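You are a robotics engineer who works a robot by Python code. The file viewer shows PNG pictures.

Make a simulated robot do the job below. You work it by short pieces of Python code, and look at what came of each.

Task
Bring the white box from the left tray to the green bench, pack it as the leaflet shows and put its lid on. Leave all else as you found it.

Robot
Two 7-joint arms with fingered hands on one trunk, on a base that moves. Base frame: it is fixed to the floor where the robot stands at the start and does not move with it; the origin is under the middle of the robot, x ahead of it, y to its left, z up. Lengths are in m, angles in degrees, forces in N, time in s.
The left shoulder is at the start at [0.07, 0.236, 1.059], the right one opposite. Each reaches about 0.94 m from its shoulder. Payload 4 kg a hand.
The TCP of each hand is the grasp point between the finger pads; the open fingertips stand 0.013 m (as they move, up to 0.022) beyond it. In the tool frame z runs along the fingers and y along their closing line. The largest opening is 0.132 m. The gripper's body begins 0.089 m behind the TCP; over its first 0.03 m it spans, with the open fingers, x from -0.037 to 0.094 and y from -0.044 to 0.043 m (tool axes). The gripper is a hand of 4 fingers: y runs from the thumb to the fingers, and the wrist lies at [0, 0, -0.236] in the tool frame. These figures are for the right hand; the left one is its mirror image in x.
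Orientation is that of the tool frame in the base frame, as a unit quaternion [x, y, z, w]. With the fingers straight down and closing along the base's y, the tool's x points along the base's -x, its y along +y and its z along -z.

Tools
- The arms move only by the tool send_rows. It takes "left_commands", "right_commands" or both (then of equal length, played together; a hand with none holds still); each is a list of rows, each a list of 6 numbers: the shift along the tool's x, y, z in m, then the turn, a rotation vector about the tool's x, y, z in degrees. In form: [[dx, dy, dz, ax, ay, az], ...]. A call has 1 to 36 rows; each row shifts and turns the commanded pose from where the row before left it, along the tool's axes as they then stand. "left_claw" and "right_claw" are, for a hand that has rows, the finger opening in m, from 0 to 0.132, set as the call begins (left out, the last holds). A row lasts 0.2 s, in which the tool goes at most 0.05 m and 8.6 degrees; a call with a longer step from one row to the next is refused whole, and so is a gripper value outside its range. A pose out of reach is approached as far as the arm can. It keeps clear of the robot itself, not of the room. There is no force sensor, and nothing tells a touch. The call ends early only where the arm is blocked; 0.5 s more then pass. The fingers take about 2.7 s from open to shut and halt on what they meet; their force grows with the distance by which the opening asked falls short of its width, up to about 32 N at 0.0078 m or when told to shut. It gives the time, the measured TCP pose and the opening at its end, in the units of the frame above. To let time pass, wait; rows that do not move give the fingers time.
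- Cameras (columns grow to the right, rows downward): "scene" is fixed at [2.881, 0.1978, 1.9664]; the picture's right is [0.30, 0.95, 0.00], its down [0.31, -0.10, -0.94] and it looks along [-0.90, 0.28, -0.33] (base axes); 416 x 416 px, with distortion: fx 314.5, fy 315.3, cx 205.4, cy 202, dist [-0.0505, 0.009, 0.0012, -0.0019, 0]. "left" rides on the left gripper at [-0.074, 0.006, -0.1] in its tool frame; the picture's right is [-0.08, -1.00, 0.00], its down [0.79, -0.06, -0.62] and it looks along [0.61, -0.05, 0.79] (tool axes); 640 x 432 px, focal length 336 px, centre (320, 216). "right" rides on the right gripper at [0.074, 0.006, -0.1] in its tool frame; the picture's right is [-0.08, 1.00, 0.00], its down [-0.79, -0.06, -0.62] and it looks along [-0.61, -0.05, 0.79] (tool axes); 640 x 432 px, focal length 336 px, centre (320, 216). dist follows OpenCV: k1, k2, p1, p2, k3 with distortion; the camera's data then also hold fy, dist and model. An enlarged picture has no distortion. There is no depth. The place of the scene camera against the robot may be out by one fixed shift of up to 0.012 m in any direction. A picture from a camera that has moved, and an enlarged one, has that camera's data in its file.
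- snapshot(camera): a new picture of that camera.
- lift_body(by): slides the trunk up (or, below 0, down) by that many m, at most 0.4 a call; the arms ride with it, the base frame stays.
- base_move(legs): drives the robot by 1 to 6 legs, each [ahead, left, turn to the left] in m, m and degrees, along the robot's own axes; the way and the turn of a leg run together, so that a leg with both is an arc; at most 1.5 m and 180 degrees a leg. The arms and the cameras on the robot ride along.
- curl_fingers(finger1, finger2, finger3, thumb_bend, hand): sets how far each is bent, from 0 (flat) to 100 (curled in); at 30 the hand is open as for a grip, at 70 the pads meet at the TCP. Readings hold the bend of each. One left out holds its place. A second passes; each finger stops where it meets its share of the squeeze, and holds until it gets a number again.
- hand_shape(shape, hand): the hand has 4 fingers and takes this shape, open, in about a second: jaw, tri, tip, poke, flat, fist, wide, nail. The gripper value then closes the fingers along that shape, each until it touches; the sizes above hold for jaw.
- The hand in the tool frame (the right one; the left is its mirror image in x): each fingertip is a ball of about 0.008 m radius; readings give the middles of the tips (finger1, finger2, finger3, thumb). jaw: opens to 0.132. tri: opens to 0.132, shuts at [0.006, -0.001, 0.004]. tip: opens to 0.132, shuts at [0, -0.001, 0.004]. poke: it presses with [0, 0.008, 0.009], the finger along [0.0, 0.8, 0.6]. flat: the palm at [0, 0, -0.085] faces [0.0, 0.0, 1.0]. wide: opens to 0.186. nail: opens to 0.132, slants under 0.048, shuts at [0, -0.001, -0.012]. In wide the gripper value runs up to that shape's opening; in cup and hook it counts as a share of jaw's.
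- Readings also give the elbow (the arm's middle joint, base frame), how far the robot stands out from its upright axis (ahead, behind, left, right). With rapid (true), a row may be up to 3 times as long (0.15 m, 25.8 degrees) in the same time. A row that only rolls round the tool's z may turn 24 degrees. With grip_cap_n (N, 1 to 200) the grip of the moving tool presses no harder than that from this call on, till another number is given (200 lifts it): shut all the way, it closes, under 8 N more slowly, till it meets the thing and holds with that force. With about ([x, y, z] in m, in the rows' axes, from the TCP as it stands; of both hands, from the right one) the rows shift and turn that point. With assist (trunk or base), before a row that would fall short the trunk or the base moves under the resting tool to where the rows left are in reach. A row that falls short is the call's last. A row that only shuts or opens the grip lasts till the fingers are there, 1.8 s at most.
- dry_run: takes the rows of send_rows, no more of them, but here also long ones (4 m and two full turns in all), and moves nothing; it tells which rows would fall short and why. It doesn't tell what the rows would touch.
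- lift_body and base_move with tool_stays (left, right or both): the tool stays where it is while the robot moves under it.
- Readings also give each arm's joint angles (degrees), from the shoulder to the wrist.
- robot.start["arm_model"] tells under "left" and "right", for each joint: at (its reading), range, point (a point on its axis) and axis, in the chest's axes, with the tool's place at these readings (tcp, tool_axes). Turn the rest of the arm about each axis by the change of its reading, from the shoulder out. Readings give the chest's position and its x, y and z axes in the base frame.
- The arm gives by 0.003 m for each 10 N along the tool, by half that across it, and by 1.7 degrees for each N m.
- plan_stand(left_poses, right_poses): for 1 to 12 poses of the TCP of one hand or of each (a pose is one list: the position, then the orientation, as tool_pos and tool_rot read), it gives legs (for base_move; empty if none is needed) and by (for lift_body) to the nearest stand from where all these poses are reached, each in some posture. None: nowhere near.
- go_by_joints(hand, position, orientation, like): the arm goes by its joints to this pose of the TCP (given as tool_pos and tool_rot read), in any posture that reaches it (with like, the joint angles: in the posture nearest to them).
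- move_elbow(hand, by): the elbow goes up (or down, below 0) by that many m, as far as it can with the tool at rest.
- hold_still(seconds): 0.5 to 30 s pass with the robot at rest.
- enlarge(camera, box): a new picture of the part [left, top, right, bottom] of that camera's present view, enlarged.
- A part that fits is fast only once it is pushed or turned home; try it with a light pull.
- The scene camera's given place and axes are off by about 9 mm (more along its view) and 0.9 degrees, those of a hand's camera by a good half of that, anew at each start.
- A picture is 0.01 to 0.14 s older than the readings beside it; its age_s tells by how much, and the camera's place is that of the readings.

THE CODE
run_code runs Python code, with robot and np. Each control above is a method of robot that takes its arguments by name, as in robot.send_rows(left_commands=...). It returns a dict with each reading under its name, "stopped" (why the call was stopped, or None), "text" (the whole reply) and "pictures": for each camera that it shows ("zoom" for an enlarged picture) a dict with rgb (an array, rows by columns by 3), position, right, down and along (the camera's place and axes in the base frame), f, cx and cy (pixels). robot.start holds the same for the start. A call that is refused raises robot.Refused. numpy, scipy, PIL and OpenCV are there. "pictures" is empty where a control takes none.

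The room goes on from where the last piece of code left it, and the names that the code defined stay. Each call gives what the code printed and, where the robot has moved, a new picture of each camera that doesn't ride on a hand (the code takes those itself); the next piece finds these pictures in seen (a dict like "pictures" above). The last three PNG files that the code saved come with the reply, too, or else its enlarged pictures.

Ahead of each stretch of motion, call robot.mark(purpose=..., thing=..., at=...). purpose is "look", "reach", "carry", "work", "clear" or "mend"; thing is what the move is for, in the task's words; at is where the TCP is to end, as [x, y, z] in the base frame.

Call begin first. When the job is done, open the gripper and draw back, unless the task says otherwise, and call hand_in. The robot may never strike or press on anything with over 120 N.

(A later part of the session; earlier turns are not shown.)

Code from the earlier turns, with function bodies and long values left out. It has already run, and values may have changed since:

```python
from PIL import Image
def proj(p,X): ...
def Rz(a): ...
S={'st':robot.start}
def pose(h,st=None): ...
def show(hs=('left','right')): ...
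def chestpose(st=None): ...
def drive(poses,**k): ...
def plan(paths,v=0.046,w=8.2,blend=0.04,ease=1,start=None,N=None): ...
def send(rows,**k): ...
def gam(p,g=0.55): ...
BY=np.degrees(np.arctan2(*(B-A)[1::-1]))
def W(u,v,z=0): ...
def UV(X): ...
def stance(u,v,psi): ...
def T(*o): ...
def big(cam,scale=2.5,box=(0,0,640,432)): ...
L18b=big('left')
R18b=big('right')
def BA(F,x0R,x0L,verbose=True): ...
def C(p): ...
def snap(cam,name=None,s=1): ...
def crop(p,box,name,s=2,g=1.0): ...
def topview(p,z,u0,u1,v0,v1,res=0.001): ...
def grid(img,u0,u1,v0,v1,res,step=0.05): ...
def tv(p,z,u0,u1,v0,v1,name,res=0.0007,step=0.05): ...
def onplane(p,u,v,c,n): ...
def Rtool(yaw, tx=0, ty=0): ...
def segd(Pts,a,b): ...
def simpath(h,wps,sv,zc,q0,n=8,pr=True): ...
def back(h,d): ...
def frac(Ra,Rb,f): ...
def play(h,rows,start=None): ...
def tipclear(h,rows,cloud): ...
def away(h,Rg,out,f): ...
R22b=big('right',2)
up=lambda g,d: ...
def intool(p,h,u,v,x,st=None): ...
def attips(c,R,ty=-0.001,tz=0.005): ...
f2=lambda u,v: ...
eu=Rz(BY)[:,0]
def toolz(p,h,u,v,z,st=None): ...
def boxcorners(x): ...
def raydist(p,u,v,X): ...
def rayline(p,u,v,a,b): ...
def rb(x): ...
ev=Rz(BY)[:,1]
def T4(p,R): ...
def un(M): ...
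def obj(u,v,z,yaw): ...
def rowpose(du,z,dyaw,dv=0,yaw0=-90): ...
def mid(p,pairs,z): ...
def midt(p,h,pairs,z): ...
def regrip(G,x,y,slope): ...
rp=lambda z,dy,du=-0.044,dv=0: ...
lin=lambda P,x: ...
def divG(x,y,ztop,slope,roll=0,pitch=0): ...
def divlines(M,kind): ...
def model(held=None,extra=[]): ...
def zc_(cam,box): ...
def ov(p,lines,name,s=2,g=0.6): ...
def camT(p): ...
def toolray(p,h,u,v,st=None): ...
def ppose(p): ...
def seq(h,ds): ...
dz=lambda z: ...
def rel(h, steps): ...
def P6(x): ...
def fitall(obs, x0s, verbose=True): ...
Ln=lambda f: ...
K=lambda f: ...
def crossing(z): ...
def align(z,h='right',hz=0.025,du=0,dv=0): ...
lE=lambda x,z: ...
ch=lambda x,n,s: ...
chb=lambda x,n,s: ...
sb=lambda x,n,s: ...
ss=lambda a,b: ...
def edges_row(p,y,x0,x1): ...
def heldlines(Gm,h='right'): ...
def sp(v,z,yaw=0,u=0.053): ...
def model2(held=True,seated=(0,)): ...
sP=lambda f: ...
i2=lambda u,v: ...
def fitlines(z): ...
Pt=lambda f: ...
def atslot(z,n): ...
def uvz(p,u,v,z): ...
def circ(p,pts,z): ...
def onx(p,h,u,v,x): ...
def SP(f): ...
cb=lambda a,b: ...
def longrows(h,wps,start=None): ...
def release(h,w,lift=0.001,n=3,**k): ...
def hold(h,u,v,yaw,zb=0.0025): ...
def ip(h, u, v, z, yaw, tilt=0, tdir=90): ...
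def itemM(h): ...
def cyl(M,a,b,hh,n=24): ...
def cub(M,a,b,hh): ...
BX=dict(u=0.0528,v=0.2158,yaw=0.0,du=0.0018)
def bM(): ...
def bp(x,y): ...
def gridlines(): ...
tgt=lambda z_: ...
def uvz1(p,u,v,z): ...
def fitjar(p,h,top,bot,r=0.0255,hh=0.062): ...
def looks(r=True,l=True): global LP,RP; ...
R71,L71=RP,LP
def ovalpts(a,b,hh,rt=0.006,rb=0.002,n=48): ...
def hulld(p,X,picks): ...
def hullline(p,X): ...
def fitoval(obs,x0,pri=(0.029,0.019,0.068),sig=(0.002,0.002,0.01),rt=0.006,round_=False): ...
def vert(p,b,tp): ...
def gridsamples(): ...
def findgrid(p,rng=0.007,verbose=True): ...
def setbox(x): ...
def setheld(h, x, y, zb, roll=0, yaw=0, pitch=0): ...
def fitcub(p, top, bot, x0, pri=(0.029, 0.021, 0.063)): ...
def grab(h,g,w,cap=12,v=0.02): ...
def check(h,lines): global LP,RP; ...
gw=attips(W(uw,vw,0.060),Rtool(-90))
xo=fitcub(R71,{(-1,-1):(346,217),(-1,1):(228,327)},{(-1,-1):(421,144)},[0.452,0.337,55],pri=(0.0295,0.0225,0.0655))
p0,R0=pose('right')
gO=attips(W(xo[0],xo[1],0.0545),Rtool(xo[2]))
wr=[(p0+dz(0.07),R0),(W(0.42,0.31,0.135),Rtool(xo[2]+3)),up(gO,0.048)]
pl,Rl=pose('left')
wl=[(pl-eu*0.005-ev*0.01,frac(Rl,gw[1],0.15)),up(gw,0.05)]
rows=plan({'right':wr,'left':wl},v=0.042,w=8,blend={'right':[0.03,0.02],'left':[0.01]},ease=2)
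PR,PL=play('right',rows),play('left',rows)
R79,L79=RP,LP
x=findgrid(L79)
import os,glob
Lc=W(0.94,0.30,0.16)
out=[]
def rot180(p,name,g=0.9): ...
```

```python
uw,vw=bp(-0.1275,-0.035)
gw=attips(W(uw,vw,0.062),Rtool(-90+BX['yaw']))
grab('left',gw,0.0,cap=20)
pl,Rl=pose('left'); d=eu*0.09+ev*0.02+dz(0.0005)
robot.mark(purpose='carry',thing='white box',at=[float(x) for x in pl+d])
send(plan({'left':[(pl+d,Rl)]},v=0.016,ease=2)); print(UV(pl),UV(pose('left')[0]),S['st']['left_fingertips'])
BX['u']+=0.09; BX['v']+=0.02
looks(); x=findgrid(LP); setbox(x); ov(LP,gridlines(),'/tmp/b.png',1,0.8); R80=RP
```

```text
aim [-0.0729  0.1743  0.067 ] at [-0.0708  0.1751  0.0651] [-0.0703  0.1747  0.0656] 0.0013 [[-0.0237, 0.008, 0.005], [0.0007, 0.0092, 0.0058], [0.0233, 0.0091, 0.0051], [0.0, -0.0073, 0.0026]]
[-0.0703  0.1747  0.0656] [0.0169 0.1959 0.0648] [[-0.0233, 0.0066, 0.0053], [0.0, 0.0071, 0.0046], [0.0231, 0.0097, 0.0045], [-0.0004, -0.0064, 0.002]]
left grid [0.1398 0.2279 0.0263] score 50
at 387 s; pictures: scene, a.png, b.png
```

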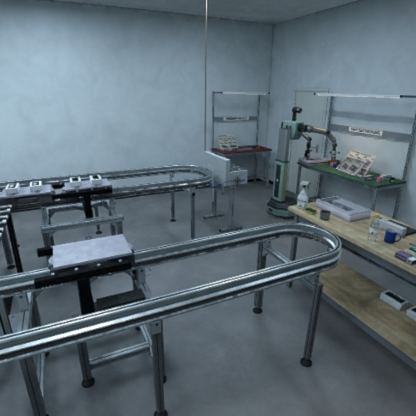

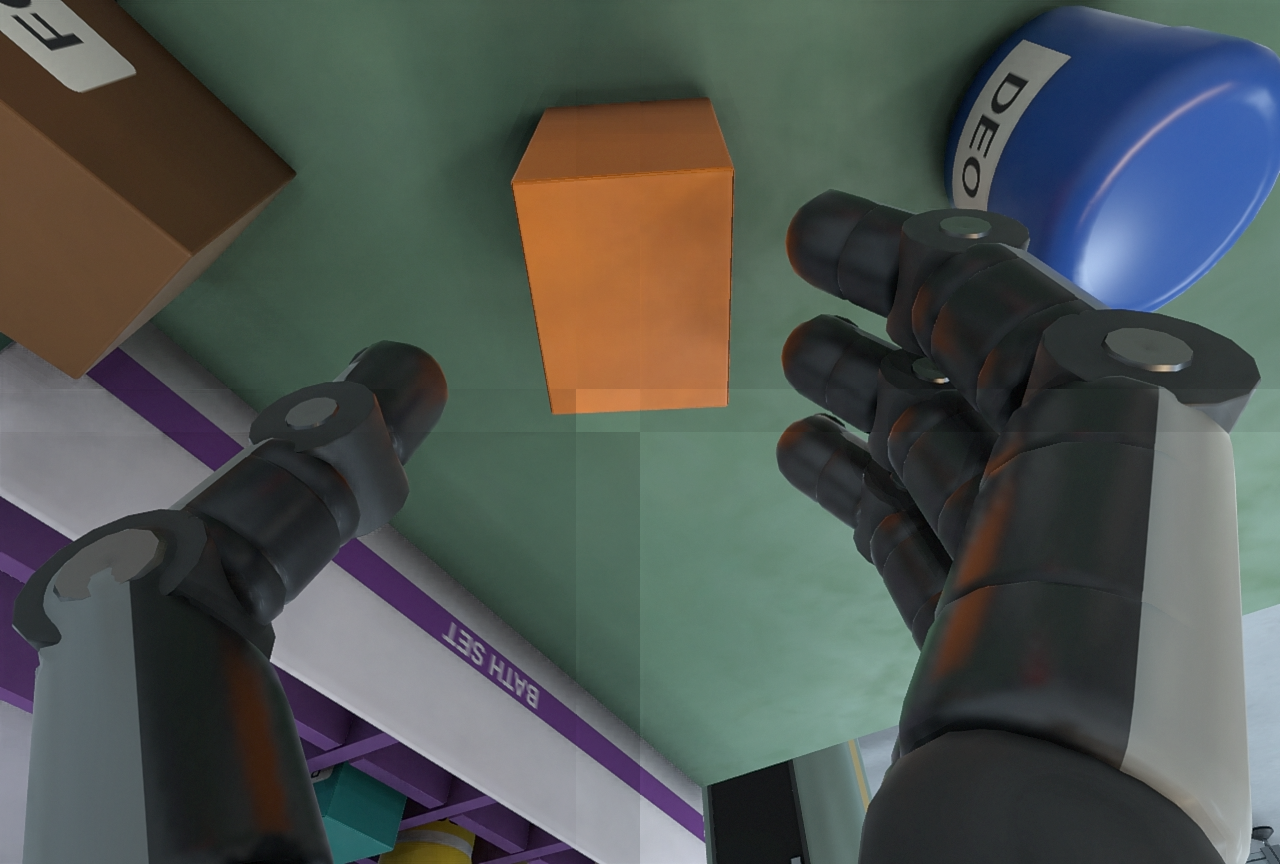

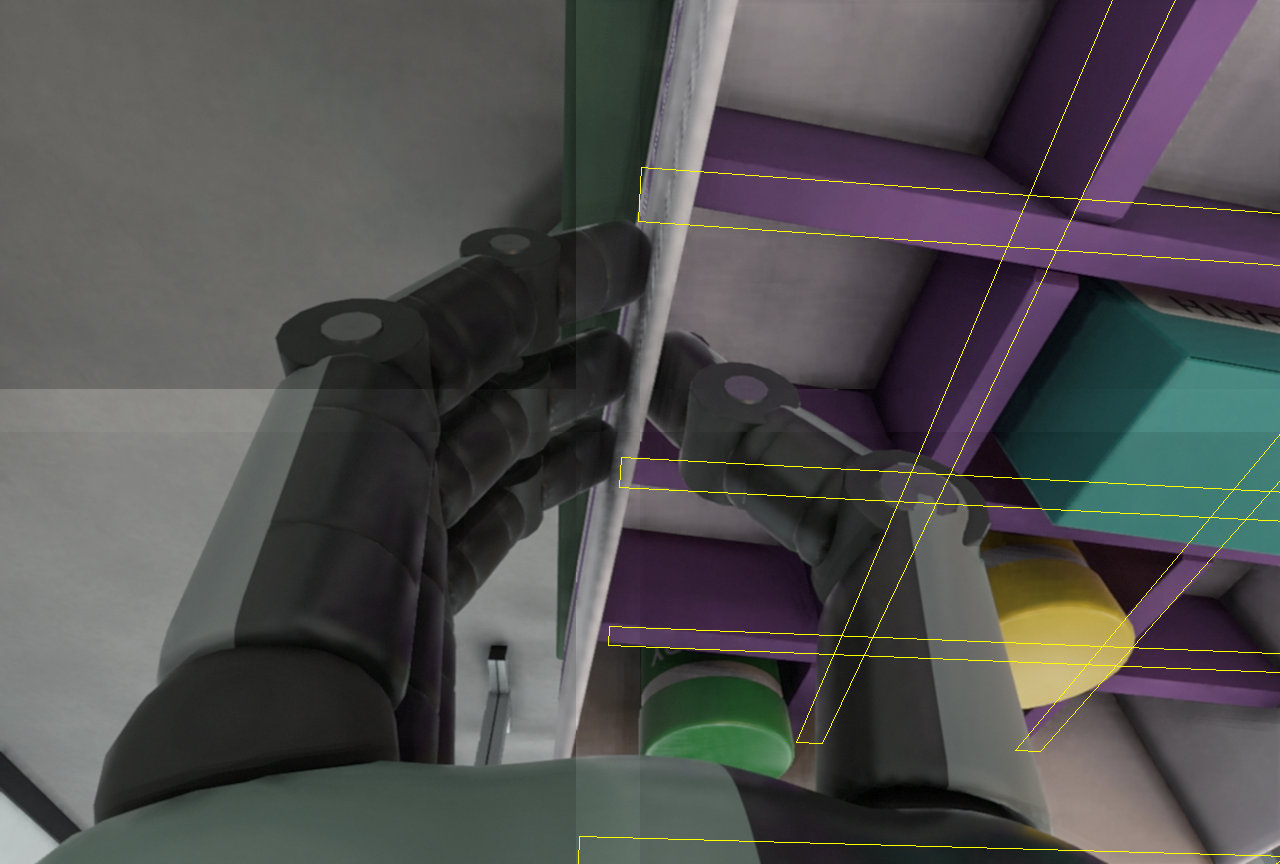

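```python
L80=LP
best=None
for yw in(-3,-4.5,-6):
    c=np.array([0.0175,0.195])+(Rz(yw)@[0.1275,0.035,0])[:2]; BX.update(u=c[0],v=c[1],yaw=yw); x=findgrid(L80,0.005)
BX.update(u=0.148,v=0.219,yaw=-4.5); x=findgrid(L80,0.006); setbox(x); ov(L80,gridlines(),'/tmp/b.png',1,0.8)
print([bp(a,b).round(3) for a,b in((-0.129,-0.2106),(0.129,-0.2106),(0.129,0.2106),(-0.129,0.2106))])
print('bench edge',uvz1(L80,566,5,0.0025),uvz1(L80,558,650,0.0025),'| right cam',uvz1(R80,710,785,0.0025),uvz1(R80,890,728,0.0025),uvz1(R80,1275,603,0.0025),'box bottom',uvz1(R80,152,322,0.0025),uvz1(R80,703,786,0.0025))
xb=fitcub(R80,{(-1,-1):(191,255),(-1,1):(78,379)},{(-1,-1):(296,175)},[0.35,0.5,90],pri=(0.0925,0.0275,0.063))
print(uvz1(R80,296,175,0.0025),uvz1(R80,120,2,0.0025))
```

```text
left grid [ 0.1489  0.2193 -5.219 ] score 126
left grid [ 0.1493  0.2183 -5.7741] score 151
left grid [ 0.1493  0.2176 -6.0693] score 151
left grid [ 0.1493  0.2183 -5.7705] score 151
[array([-0.   ,  0.022]), array([ 0.256, -0.004]), array([0.299, 0.415]), array([0.042, 0.441])]
bench edge [-0.001   0.2544] [-0.0037  0.0117] | right cam [ 0.2655 -0.0003] [ 0.3893 -0.0012] [0.5844 0.    ] box bottom [0.2922 0.3982] [0.261  0.0012]
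[ 0.3435  0.4912 91.8962  0.0925  0.0277  0.0591] [-0.1 -0.   0.  -0.   0.2  0.  -0.   0.1 -0.8]
[0.3742 0.3997] [0.3742 0.454 ]
at 387 s; pictures: b.png
```

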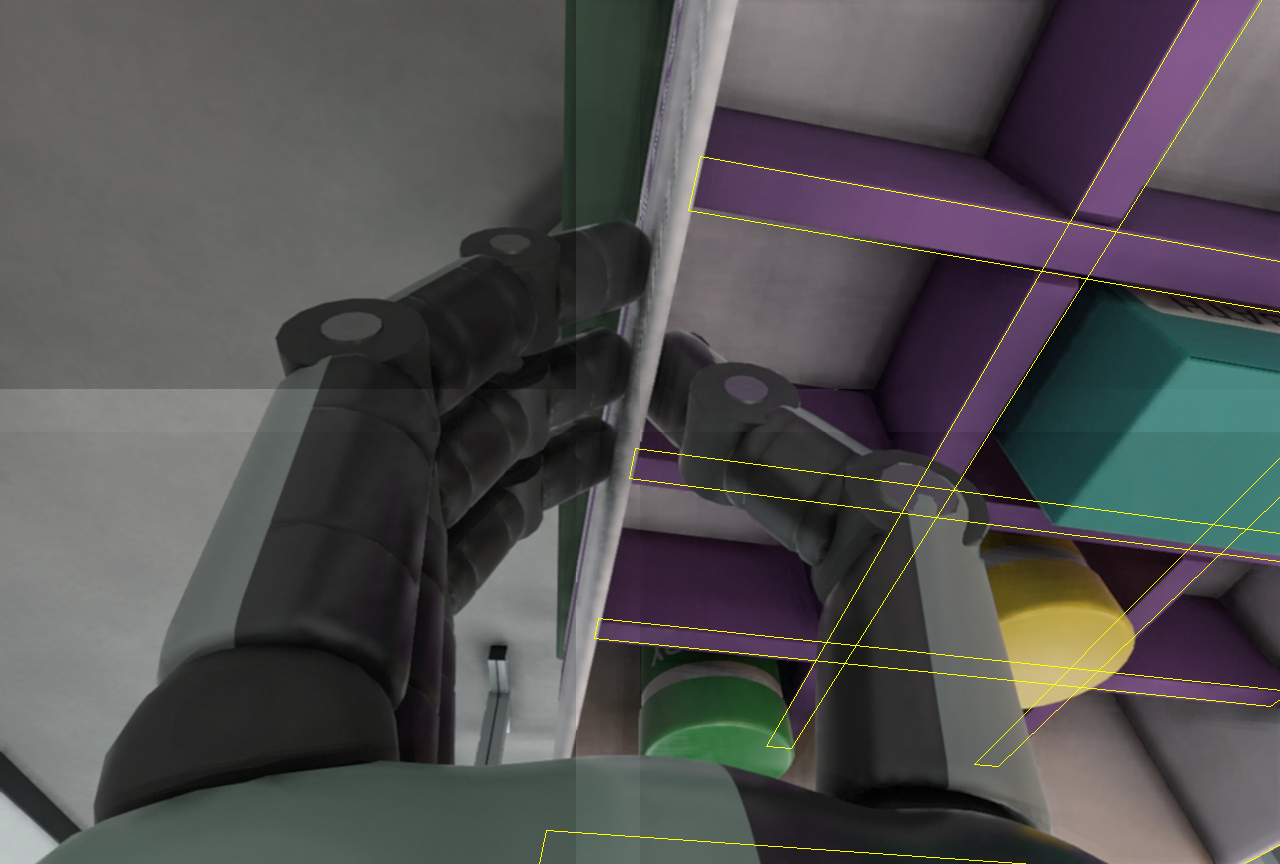

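```python
xo=fitcub(R80,{(1,1):(512,184),(1,-1):(734,167),(-1,-1):(727,406),(-1,1):(552,414)},{(1,1):(545,110),(1,-1):(710,99)},xo[:3],pri=(0.0295,0.0225,0.0655))
pl,Rl=pose('left')
robot.mark(purpose='clear',thing='white box',at=[float(x) for x in W(-0.01,0.31,0.22)])
release('left',0.024,lift=0); assert S['st']['left_grip_width']>0.012
pl,Rl=pose('left')
OBS=(W(-0.01,0.32,0.22),Rtool(-53))
gO=attips(W(xo[0],xo[1],0.0545),Rtool(xo[2]))
robot.mark(purpose='reach',thing='orange carton',at=[float(x) for x in gO[0]])
rows=plan({'left':[(pl+dz(0.07),Rl),OBS],'right':[gO]},v=0.04,blend={'left':[0.03],'right':0.01},ease=2)
send(rows,left_claw=0.085); print(UV(pose('right')[0]),UV(gO[0]))
send({'right_commands':[[0]*6]},right_claw=0.02,grip_cap_n=12); print(S['st']['right_grip_width'],S['st']['right_fingertips'])
looks(); R81,L81=RP,LP; x=findgrid(L81); setbox(x); ov(L81,gridlines(),'/tmp/b.png',1,0.8)
```

```text
[ 0.4499  0.3314 57.4341  0.0299  0.023   0.0636] [-0.8 -1.2 -0.5  0.8  0.9 -0.1  0.   0.1  1.   0.2 -0.1  0.2  0.1  0.2 -0.4]
open 0.0244
[0.4535 0.3296 0.0609] [0.4507 0.3309 0.0595]
0.0422 [[0.0235, 0.029, 0.0044], [0.0001, 0.0297, 0.0046], [-0.0229, 0.0287, 0.0053], [-0.0004, -0.0307, 0.0032]]
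left grid [ 0.1469  0.2183 -5.7284] score 421
at 393 s; pictures: scene, a.png, b.png
```

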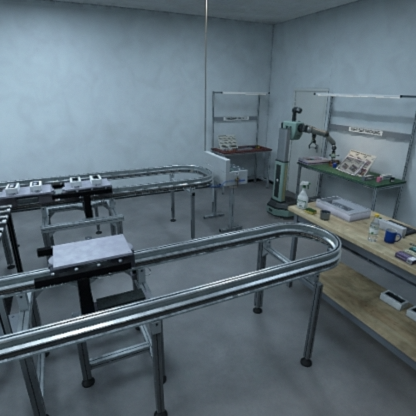

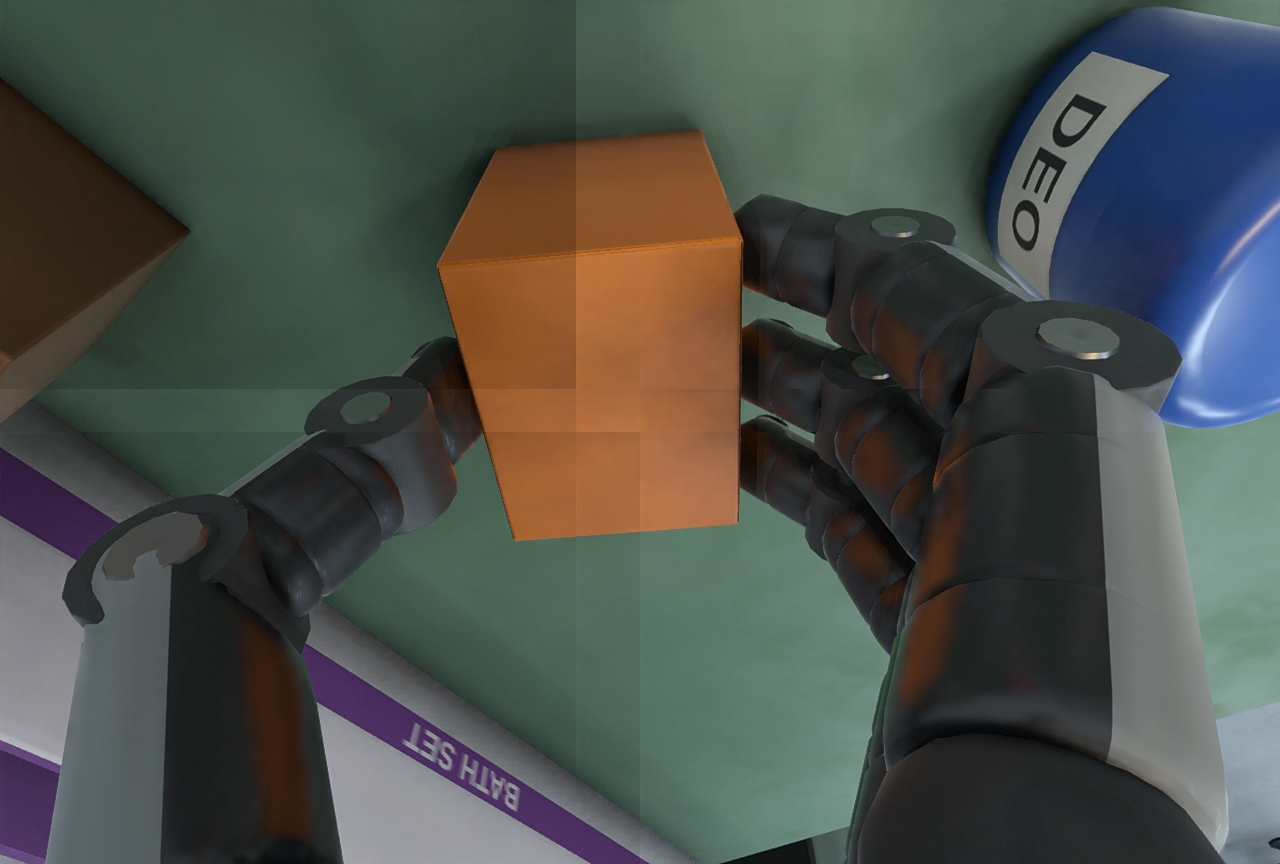

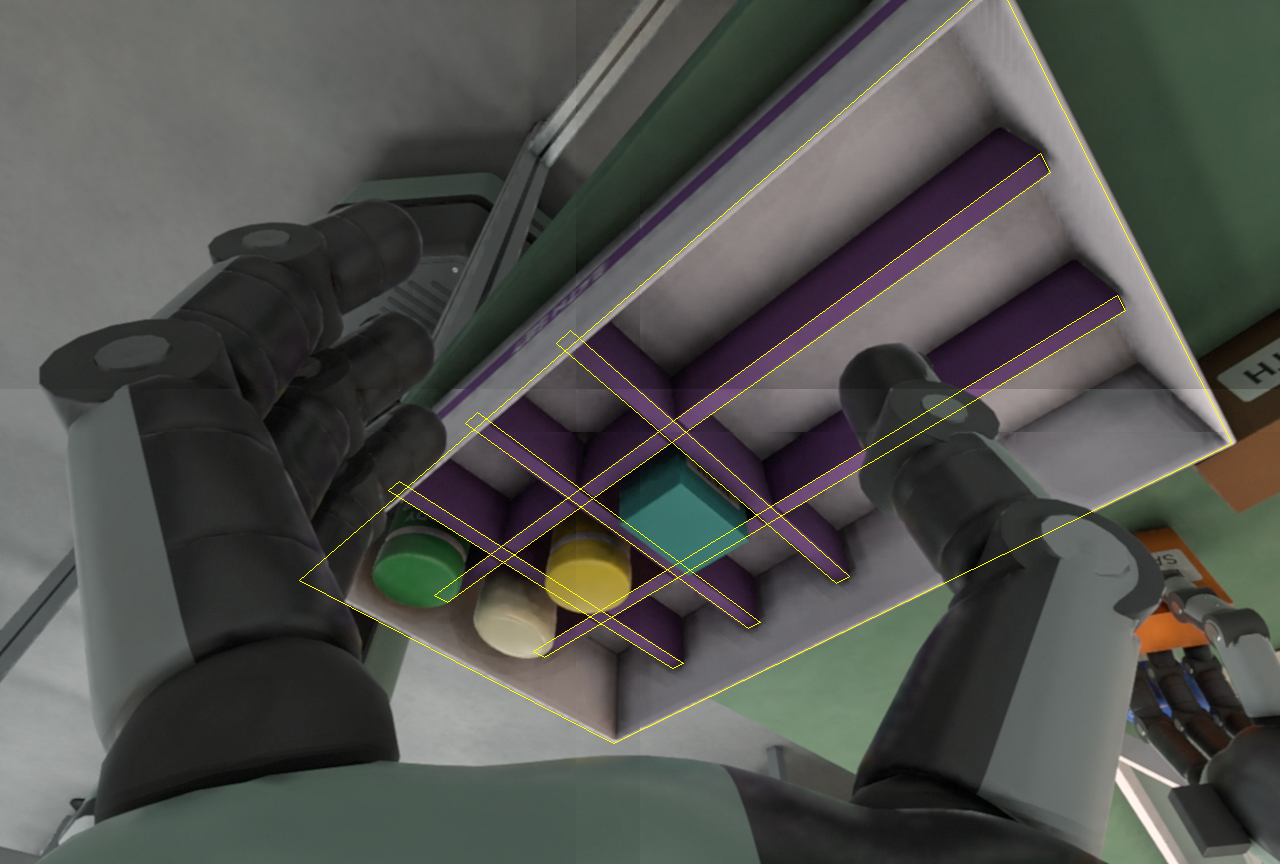

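```python
def inbox(u,v): return (np.linalg.inv(bM())@np.r_[W(u,v,0),1])[:2].round(4)
c,r,e=circ(L81,[(372,570),(385,595),(420,608),(450,600),(466,572)],0.0685); print('green in box',inbox(*c),r)
xo=fitcub(R81,{(1,1):(438,266),(1,-1):(743,237),(-1,-1):(738,524),(-1,1):(514,541)},{(1,1):(497,150),(1,-1):(701,131)},xo[:3],pri=(0.0298,0.023,0.0655))
hold('right',*xo[:3])
def ipb(h,x,y,z_,yaw=0,tilt=0,tdir=90):
    u_,v_=bp(x,y); return ip(h,u_,v_,z_,yaw+BX['yaw'],tilt,tdir+BX['yaw'])
p0,R0=pose('right')
robot.mark(purpose='carry',thing='orange carton',at=[float(x) for x in ipb('right',-0.0835,-0.1064,0.0095,0,6)[0]])
wps=[(p0+dz(0.105),R0),ipb('right',-0.075,-0.102,0.11,1,4),ipb('right',-0.0835,-0.1055,0.086,0,4)]
send(plan({'right':wps},v=0.042,w=8,blend=[0.03,0.02],ease=2)); print(S['st']['right_fingertips'],UV(itemM('right')[:3,3]))
xl,xr=check('right',cub(itemM('right'),0.0298,0.023,0.0655))
```

```text
green in box [-0.077  -0.1724] 0.0283
[ 0.451   0.3294 57.8977  0.0306  0.0234  0.0639] [-2.4 -1.1 -2.6  0.6  0.9  0.8  0.3 -0.9  3.   0.6  3.1  0.2  0.3  0.1 -0.3]
item->tool [ 0.0016 -0.0017  0.0584]
[[0.023, 0.0283, 0.0054], [-0.0008, 0.0275, 0.0053], [-0.0233, 0.0283, 0.0044], [0.0, -0.0311, 0.0033]] [0.0513 0.1235 0.087 ]
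left grid [ 0.1459  0.2175 -5.731 ] score 382
right grid [ 0.1458  0.2247 -5.2178] score 119
left item in box [-0.0848 -0.103   0.087 ]
right item in box [-0.0849 -0.1095  0.087 ]
at 397 s; pictures: scene, b.png, a.png
```

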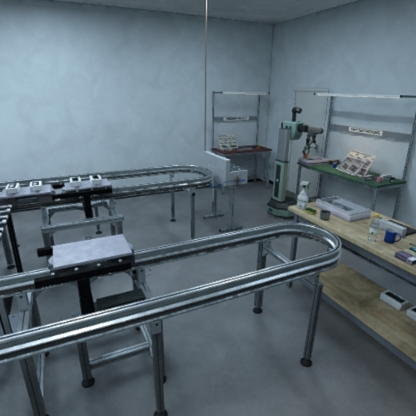

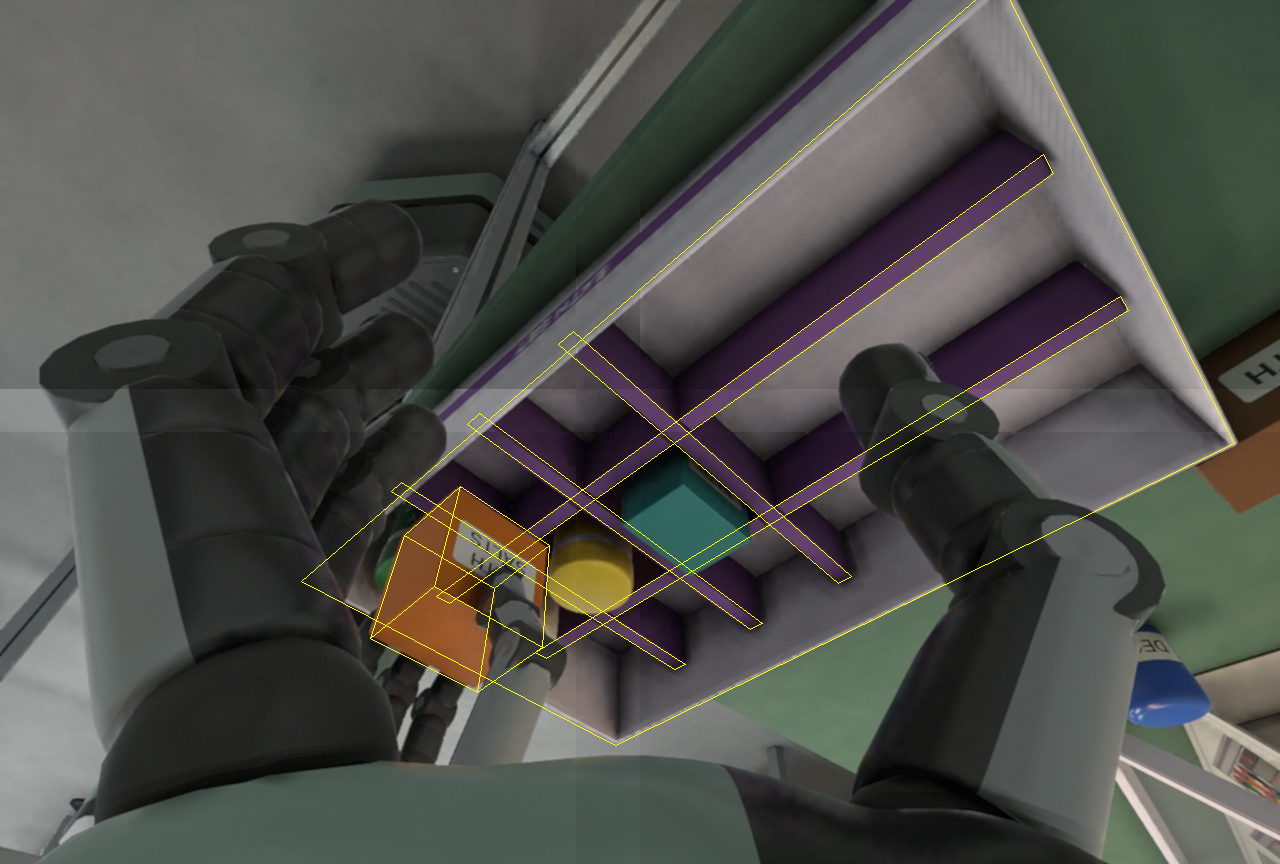

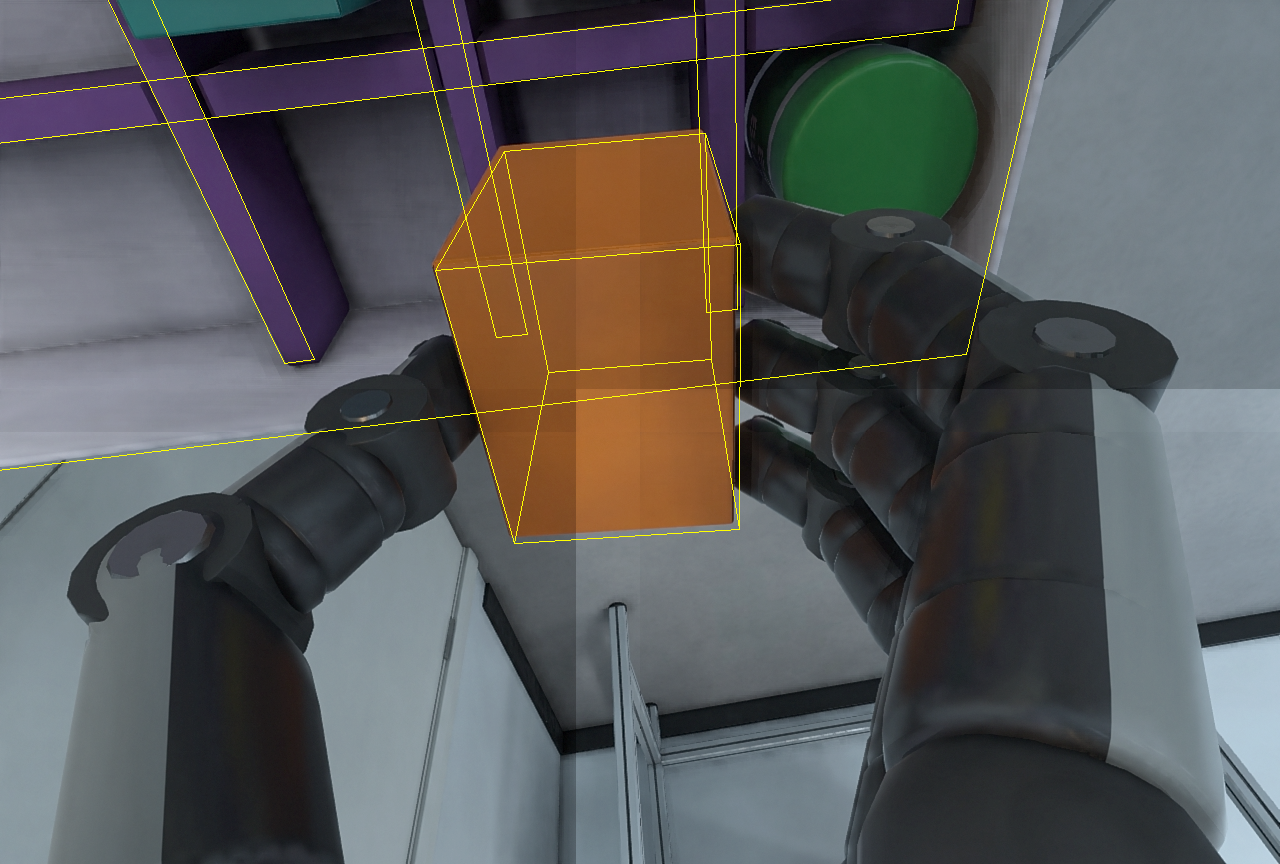

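```python
setbox([0.146,0.2198,-5.6]); print((np.linalg.inv(bM())@itemM('right'))[:3,3])
send(plan({'right':[ipb('right',-0.0835,-0.1068,0.0098,0,6)]},v=0.02,ease=2)); print((np.linalg.inv(bM())@itemM('right'))[:3,3],S['st']['right_fingertips'])
looks(l=False); La=zc_('left',[170,190,390,340]); ov(La,[],'/tmp/b.png',2,0.7)
```

```text
[-0.0849 -0.1051  0.087 ]
[-0.0845 -0.108   0.0096] [[0.023, 0.0283, 0.0054], [-0.0008, 0.0275, 0.0053], [-0.0233, 0.0283, 0.0044], [0.0, -0.0311, 0.0033]]
at 399 s; pictures: scene, a.png, b.png
```

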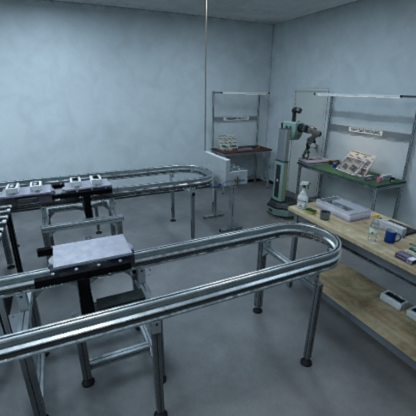

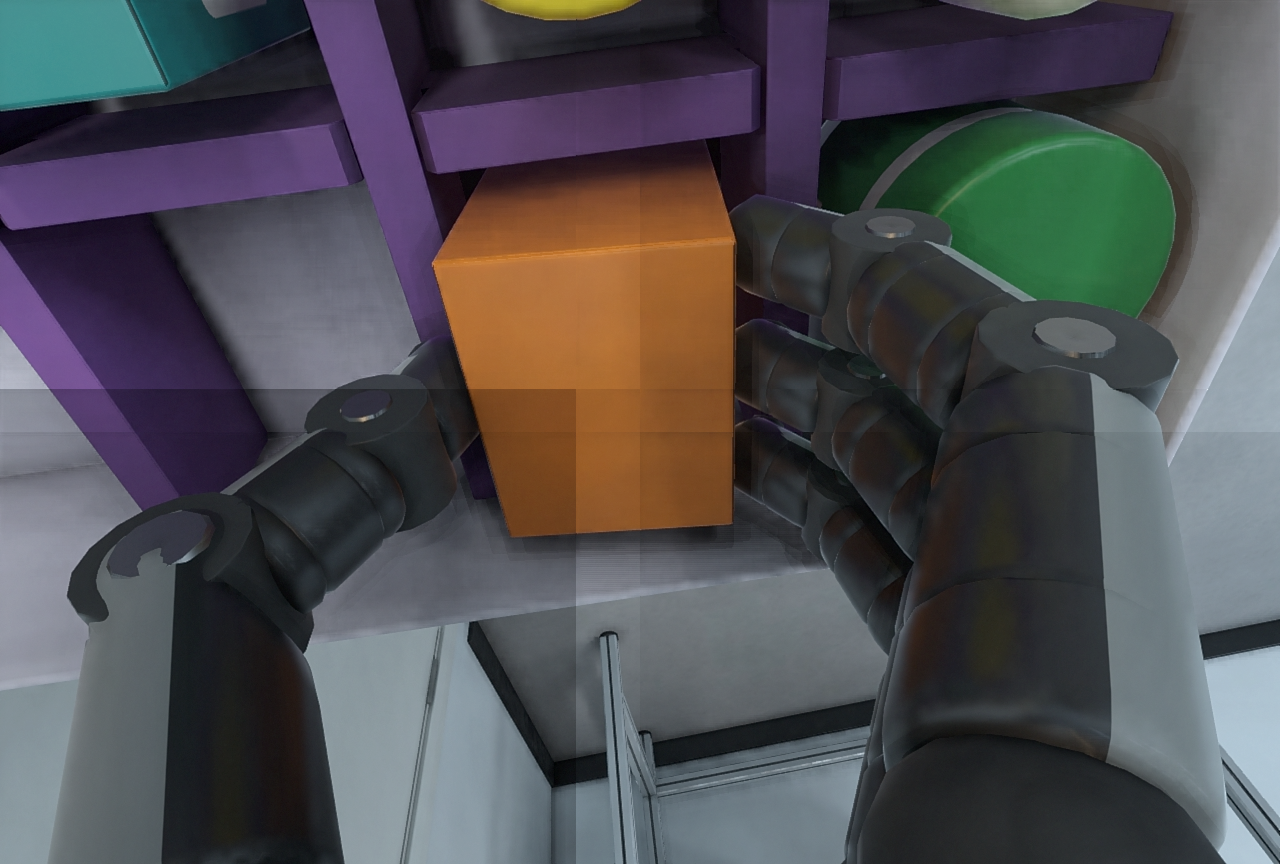

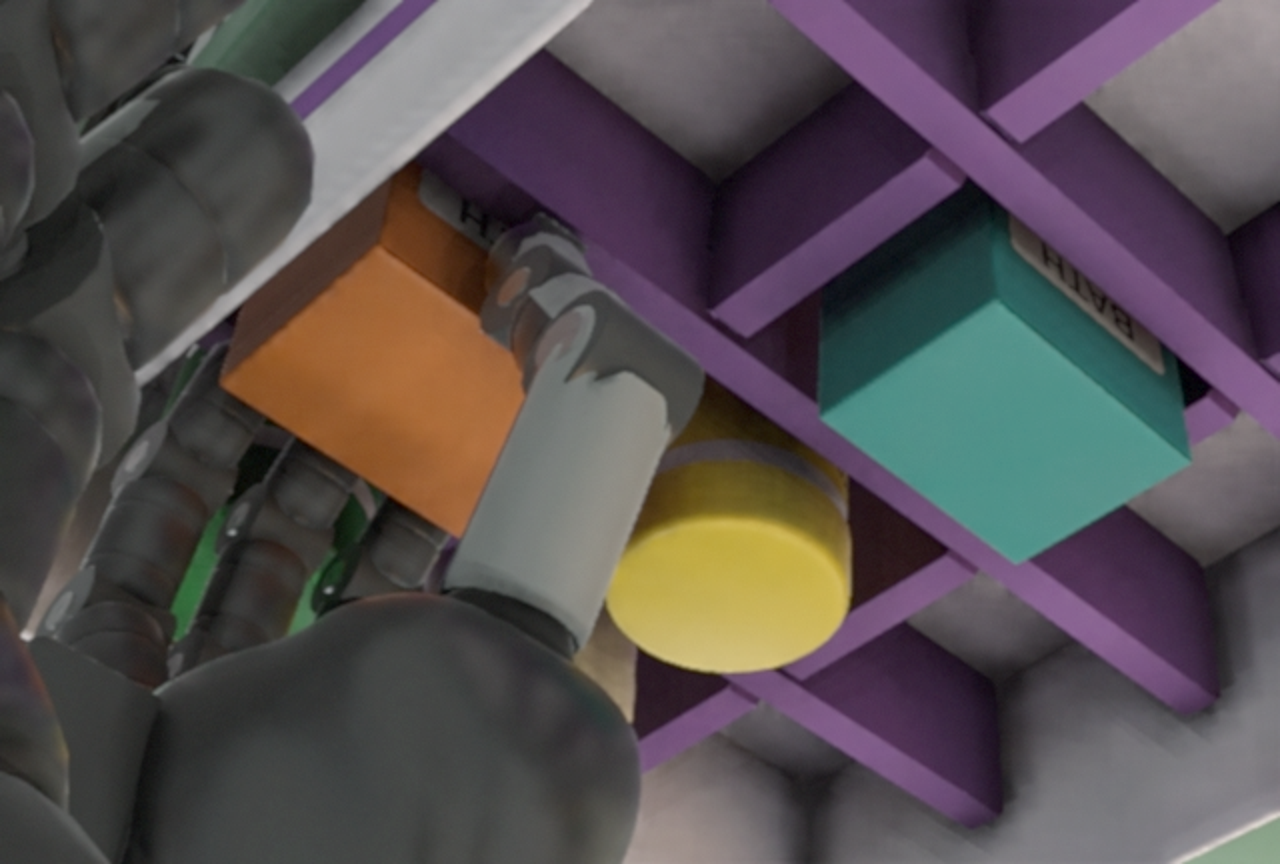

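```python
qL=S['st']['left_joint angles']; qR=S['st']['right_joint angles']
gB=attips(W(0.346,0.492,0.052),Rtool(-90)); gR=attips(W(0.544,0.475,0.0545),Rtool(10))
ub,vb=bp(0.089,0.108); pB=(W(ub-0.011,vb,0.07),Rtool(-95.6,0,-12))
ur,vr=bp(0.085,-0.036); pR=(W(ur,vr,0.065),Rtool(-5.6))
for sv,zc in(((0.29,-0.19,92),1.40),((0.30,-0.18,92),1.45),((0.28,-0.20,92),1.37)):
    print(sv,zc)
    simpath('left',[up(gB,0.05),gB,up(pB,0.1),pB],stance(*sv),zc,qL)
    simpath('right',[up(gR,0.05),gR,up(pR,0.1),pR],stance(*sv),zc,qR)
```

```text
(0.29, -0.19, 92) 1.4
   left [  85.  -22. -146.   28.  -45.   40. -110.] err 23.8 elb [0.19 0.19 0.5 ] j5 [0.33 0.41 0.4 ] j6 [0.32 0.46 0.34] leaf clr 0.309
   left [  79.  -22. -146.   23.  -42.   36. -111.] err 31.1 elb [0.19 0.18 0.47] j5 [0.32 0.4  0.36] j6 [0.31 0.45 0.3 ] leaf clr 0.309
   left [ 105.   21. -128.  101.  -44.   11. -108.] err 12.7 elb [-0.06  0.19  0.63] j5 [0.15 0.3  0.48] j6 [0.16 0.32 0.4 ] leaf clr 0.318
   left [  94.   15. -131.   91.  -38.    6. -111.] err 0.0 elb [-0.02  0.21  0.56] j5 [0.17 0.31 0.38] j6 [0.19 0.32 0.3 ] leaf clr 0.383
   right [  92.   22. -129.   57.  -57.   22.  -58.] err 0.0 elb [0.62 0.22 0.55] j5 [0.52 0.45 0.42] j6 [0.54 0.47 0.35] leaf clr 0.1
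   right [  86.   19. -130.   50.  -53.   22.  -58.] err 0.0 elb [0.6  0.22 0.51] j5 [0.52 0.45 0.37] j6 [0.54 0.47 0.3 ] leaf clr 0.096
   right [  93.    1. -107.  108.  -73.   -2.   24.] err 0.0 elb [0.49 0.24 0.56] j5 [0.23 0.18 0.48] j6 [0.23 0.18 0.4 ] leaf clr 0.131
   right [  83.   -1. -116.   99.  -65.  -11.   17.] err 0.0 elb [0.48 0.23 0.5 ] j5 [0.22 0.19 0.38] j6 [0.23 0.18 0.3 ] leaf clr 0.312
(0.3, -0.18, 92) 1.45
   left [  79.  -22. -146.   23.  -44.   37. -112.] err 24.1 elb [0.2  0.19 0.52] j5 [0.33 0.41 0.41] j6 [0.32 0.46 0.35] leaf clr 0.308
   left [  72.  -22. -146.   19.  -41.   32. -114.] err 33.9 elb [0.2  0.18 0.48] j5 [0.32 0.4  0.36] j6 [0.31 0.45 0.3 ] leaf clr 0.308
   left [  99.   22. -128.   99.  -43.    6. -111.] err 14.9 elb [-0.06  0.21  0.64] j5 [0.15 0.31 0.48] j6 [0.16 0.32 0.4 ] leaf clr 0.317
   left [  87.   15. -131.   87.  -37.    3. -115.] err 0.0 elb [-0.02  0.22  0.56] j5 [0.17 0.31 0.38] j6 [0.19 0.32 0.3 ] leaf clr 0.383
   right [  87.   20. -130.   55.  -53.   20.  -56.] err 0.0 elb [0.62 0.23 0.57] j5 [0.52 0.46 0.42] j6 [0.54 0.47 0.35] leaf clr 0.1
   right [  80.   16. -132.   45.  -49.   22.  -57.] err 0.0 elb [0.6  0.23 0.53] j5 [0.52 0.45 0.37] j6 [0.54 0.47 0.3 ] leaf clr 0.096
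   right [  86.   -1. -110.  104.  -71.   -8.   22.] err 0.1 elb [0.48 0.24 0.57] j5 [0.22 0.19 0.48] j6 [0.23 0.18 0.4 ] leaf clr 0.131
   right [  77.   -4. -119.   92.  -62.  -14.   13.] err 0.0 elb [0.47 0.23 0.51] j5 [0.22 0.19 0.38] j6 [0.23 0.18 0.3 ] leaf clr 0.322
(0.28, -0.2, 92) 1.37
   left [  89.  -22. -146.   30.  -43.   42. -107.] err 27.3 elb [0.18 0.18 0.49] j5 [0.32 0.4  0.4 ] j6 [0.31 0.46 0.34] leaf clr 0.311
   left [  82.  -22. -146.   26.  -42.   38. -109.] err 33.5 elb [0.18 0.18 0.46] j5 [0.32 0.4  0.35] j6 [0.31 0.45 0.3 ] leaf clr 0.312
   left [ 110.   19. -128.  100.  -44.   15. -106.] err 15.2 elb [-0.06  0.18  0.62] j5 [0.15 0.3  0.47] j6 [0.16 0.32 0.4 ] leaf clr 0.319
   left [  98.   13. -131.   91.  -38.   10. -108.] err 0.0 elb [-0.02  0.2   0.55] j5 [0.17 0.31 0.38] j6 [0.19 0.32 0.3 ] leaf clr 0.383
   right [  95.   22. -129.   56.  -60.   24.  -60.] err 0.0 elb [0.61 0.21 0.53] j5 [0.52 0.45 0.42] j6 [0.54 0.47 0.35] leaf clr 0.1
   right [  89.   20. -130.   50.  -56.   24.  -60.] err 0.0 elb [0.6  0.22 0.5 ] j5 [0.52 0.45 0.37] j6 [0.54 0.47 0.3 ] leaf clr 0.096
   right [  97.    4. -105.  110.  -74.    1.   23.] err 0.0 elb [0.49 0.22 0.56] j5 [0.23 0.17 0.48] j6 [0.23 0.18 0.4 ] leaf clr 0.131
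   right [  87.    1. -115.  102.  -66.   -8.   18.] err 0.0 elb [0.48 0.22 0.49] j5 [0.22 0.19 0.38] j6 [0.23 0.18 0.3 ] leaf clr 0.31
at 399 s; pictures: none, as the robot has not moved
```

```python
gB=attips(W(0.346,0.492,0.052),Rtool(90)); pB=(W(ub-0.011,vb,0.07),Rtool(84.4,0,-12))
for sv,zc in(((0.29,-0.19,92),1.45),((0.30,-0.18,96),1.45),((0.28,-0.20,98),1.45),((0.28,-0.20,98),1.40)):
    print(sv,zc)
    simpath('right',[up(gR,0.05),gR,up(pR,0.1),pR,up(gB,0.05),gB,up(pB,0.1),pB],stance(*sv),zc,qR)
```

```text
(0.29, -0.19, 92) 1.45
   right [  86.   19. -132.   51.  -52.   23.  -57.] err 0.0 elb [0.6  0.23 0.56] j5 [0.52 0.45 0.42] j6 [0.54 0.47 0.35] leaf clr 0.1
   right [  79.   15. -134.   40.  -48.   26.  -58.] err 0.0 elb [0.58 0.22 0.52] j5 [0.52 0.45 0.37] j6 [0.54 0.47 0.3 ] leaf clr 0.096
   right [  87.    0. -111.  104.  -70.   -7.   20.] err 0.1 elb [0.48 0.23 0.58] j5 [0.22 0.19 0.48] j6 [0.23 0.18 0.4 ] leaf clr 0.131
   right [  77.   -2. -119.   92.  -62.  -13.   12.] err 0.0 elb [0.47 0.22 0.51] j5 [0.23 0.19 0.38] j6 [0.23 0.18 0.3 ] leaf clr 0.329
   right [  79.  -11. -146.   23.  -50.   41. -122.] err 1.0 elb [0.43 0.21 0.52] j5 [0.32 0.45 0.4 ] j6 [0.35 0.49 0.34] leaf clr 0.295
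   right [  72.  -12. -146.   17.  -46.   38. -123.] err 10.0 elb [0.42 0.2  0.48] j5 [0.33 0.43 0.36] j6 [0.35 0.48 0.3 ] leaf clr 0.284
   right [  91.  -17. -123.   61.  -73.   15.  -93.] err 1.5 elb [0.38 0.21 0.6 ] j5 [0.15 0.3  0.47] j6 [0.16 0.32 0.4 ] leaf clr 0.311
   right [  80.  -19. -131.   52.  -66.   12.  -96.] err 0.0 elb [0.38 0.2  0.53] j5 [0.17 0.3  0.38] j6 [0.18 0.32 0.3 ] leaf clr 0.383
(0.3, -0.18, 96) 1.45
   right [  88.   28. -129.   61.  -53.   17.  -54.] err 0.0 elb [0.63 0.25 0.57] j5 [0.53 0.46 0.42] j6 [0.54 0.47 0.35] leaf clr 0.1
   right [  81.   24. -131.   53.  -49.   18.  -55.] err 0.0 elb [0.61 0.25 0.54] j5 [0.53 0.46 0.37] j6 [0.54 0.47 0.3 ] leaf clr 0.096
   right [  86.    3. -110.  107.  -71.   -9.   25.] err 0.0 elb [0.48 0.26 0.57] j5 [0.22 0.19 0.48] j6 [0.23 0.18 0.4 ] leaf clr 0.131
   right [  77.    0. -119.   95.  -62.  -16.   16.] err 0.0 elb [0.47 0.24 0.51] j5 [0.22 0.2  0.38] j6 [0.23 0.18 0.3 ] leaf clr 0.314
   right [  88.   -2. -146.   45.  -42.   33. -110.] err 0.1 elb [0.46 0.25 0.56] j5 [0.33 0.45 0.41] j6 [0.35 0.49 0.34] leaf clr 0.295
   right [  77.   -6. -146.   29.  -44.   36. -117.] err 0.0 elb [0.44 0.23 0.5 ] j5 [0.33 0.45 0.36] j6 [0.35 0.49 0.29] leaf clr 0.293
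   right [  95.  -14. -127.   69.  -68.   17.  -85.] err 0.1 elb [0.38 0.23 0.61] j5 [0.15 0.3  0.47] j6 [0.16 0.32 0.4 ] leaf clr 0.312
   right [  84.  -15. -134.   61.  -61.   13.  -88.] err 0.0 elb [0.38 0.22 0.55] j5 [0.17 0.3  0.38] j6 [0.18 0.32 0.3 ] leaf clr 0.383
(0.28, -0.2, 98) 1.45
   right [  87.   29. -131.   56.  -52.   20.  -57.] err 0.0 elb [0.61 0.23 0.57] j5 [0.52 0.46 0.42] j6 [0.54 0.47 0.35] leaf clr 0.1
   right [  81.   25. -132.   47.  -48.   22.  -58.] err 0.0 elb [0.59 0.23 0.53] j5 [0.52 0.45 0.37] j6 [0.54 0.47 0.3 ] leaf clr 0.096
   right [  88.    9. -112.  109.  -70.   -9.   23.] err 0.0 elb [0.48 0.25 0.58] j5 [0.22 0.19 0.48] j6 [0.23 0.18 0.4 ] leaf clr 0.131
   right [  78.    6. -119.   97.  -61.  -16.   14.] err 0.0 elb [0.47 0.24 0.52] j5 [0.22 0.2  0.38] j6 [0.23 0.18 0.3 ] leaf clr 0.322
   right [  87.    1. -146.   42.  -43.   35. -114.] err 0.1 elb [0.45 0.24 0.56] j5 [0.33 0.45 0.41] j6 [0.35 0.49 0.34] leaf clr 0.295
   right [  74.   -5. -146.   21.  -46.   40. -122.] err 0.2 elb [0.41 0.22 0.48] j5 [0.32 0.45 0.35] j6 [0.35 0.49 0.29] leaf clr 0.293
   right [  94.   -8. -124.   71.  -70.   14.  -88.] err 0.1 elb [0.38 0.23 0.61] j5 [0.15 0.3  0.47] j6 [0.16 0.32 0.4 ] leaf clr 0.312
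   right [  83.   -9. -131.   62.  -63.   10.  -91.] err 0.0 elb [0.38 0.22 0.54] j5 [0.17 0.3  0.38] j6 [0.18 0.32 0.3 ] leaf clr 0.383
(0.28, -0.2, 98) 1.4
   right [  93.   32. -129.   62.  -57.   19.  -58.] err 0.0 elb [0.63 0.23 0.55] j5 [0.53 0.46 0.42] j6 [0.54 0.47 0.35] leaf clr 0.1
   right [  87.   30. -130.   56.  -53.   19.  -58.] err 0.0 elb [0.61 0.23 0.52] j5 [0.52 0.46 0.37] j6 [0.54 0.47 0.3 ] leaf clr 0.096
   right [  93.   10. -108.  113.  -72.   -4.   26.] err 0.0 elb [0.48 0.25 0.57] j5 [0.23 0.18 0.48] j6 [0.23 0.18 0.4 ] leaf clr 0.131
   right [  83.    7. -117.  104.  -65.  -12.   19.] err 0.0 elb [0.47 0.25 0.5 ] j5 [0.22 0.19 0.38] j6 [0.23 0.18 0.3 ] leaf clr 0.307
   right [  95.    4. -146.   52.  -43.   35. -111.] err 0.1 elb [0.46 0.25 0.56] j5 [0.33 0.45 0.41] j6 [0.35 0.49 0.34] leaf clr 0.295
   right [  86.    1. -146.   42.  -43.   35. -114.] err 0.0 elb [0.45 0.24 0.51] j5 [0.33 0.45 0.36] j6 [0.35 0.49 0.29] leaf clr 0.292
   right [ 104.   -9. -129.   78.  -65.   23.  -82.] err 0.0 elb [0.38 0.22 0.62] j5 [0.15 0.29 0.47] j6 [0.16 0.32 0.4 ] leaf clr 0.311
   right [  93.   -9. -135.   72.  -59.   17.  -84.] err 0.0 elb [0.38 0.23 0.55] j5 [0.17 0.3  0.37] j6 [0.18 0.32 0.3 ] leaf clr 0.383
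at 399 s; pictures: none, as the robot has not moved
```

```python
p0,R0=pose('right')
robot.mark(purpose='clear',thing='orange carton',at=[float(x) for x in p0+dz(0.07)])
release('right',0.055,lift=0); assert S['st']['right_grip_width']>0.05
p0,R0=pose('right')
send(plan({'right':[(p0+dz(0.04),R0),(p0+dz(0.075)+eu*0.03,Rtool(-5))]},v=0.036,blend=0.02,ease=1))
La=zc_('left',[170,190,390,340]); ov(La,[],'/tmp/c.png',2,0.7)
robot.mark(purpose='reach',thing='red jar',at=[float(x) for x in gR[0]])
drive([stance(0.21,-0.265,94.5),stance(0.305,-0.175,99)],tool_stays='left'); show(); print(UV(chestpose()[:2]),chestpose()[2]-BY,UV(pose('right')[0]),UV(pose('left')[0]))
looks()
```

```text
open 0.055
legs [[0.031, -0.109, 3.963], [0.078, -0.105, 4.5]]
left [-1.6865, 3.5838, 1.0659] [0.923, -0.384, 0.001, -0.002] w 0.0822 q [98.5, 38.0, -115.6, 97.0, -68.7, 4.0, -94.0] elb [-1.82, 3.3536, 1.4823]
right [-1.4504, 3.5399, 0.9899] [0.995, 0.101, 0.0, -0.001] w 0.055 q [85.4, 6.6, -111.9, 97.5, -68.2, -7.7, 6.0] elb [-1.196, 3.6051, 1.4117]
base [-1.3102, 3.1344, 107.0] chest [-1.3113, 3.1397, 1.4517] out [0.631, 0.288, 0.511, 0.309] t 407.7
[ 0.301  -0.1715  0.    ] 99.32576638627374 [0.2182 0.244  0.1439] [-0.0096  0.32    0.2199]
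at 408 s; pictures: scene, c.png, a.png, b.png
```

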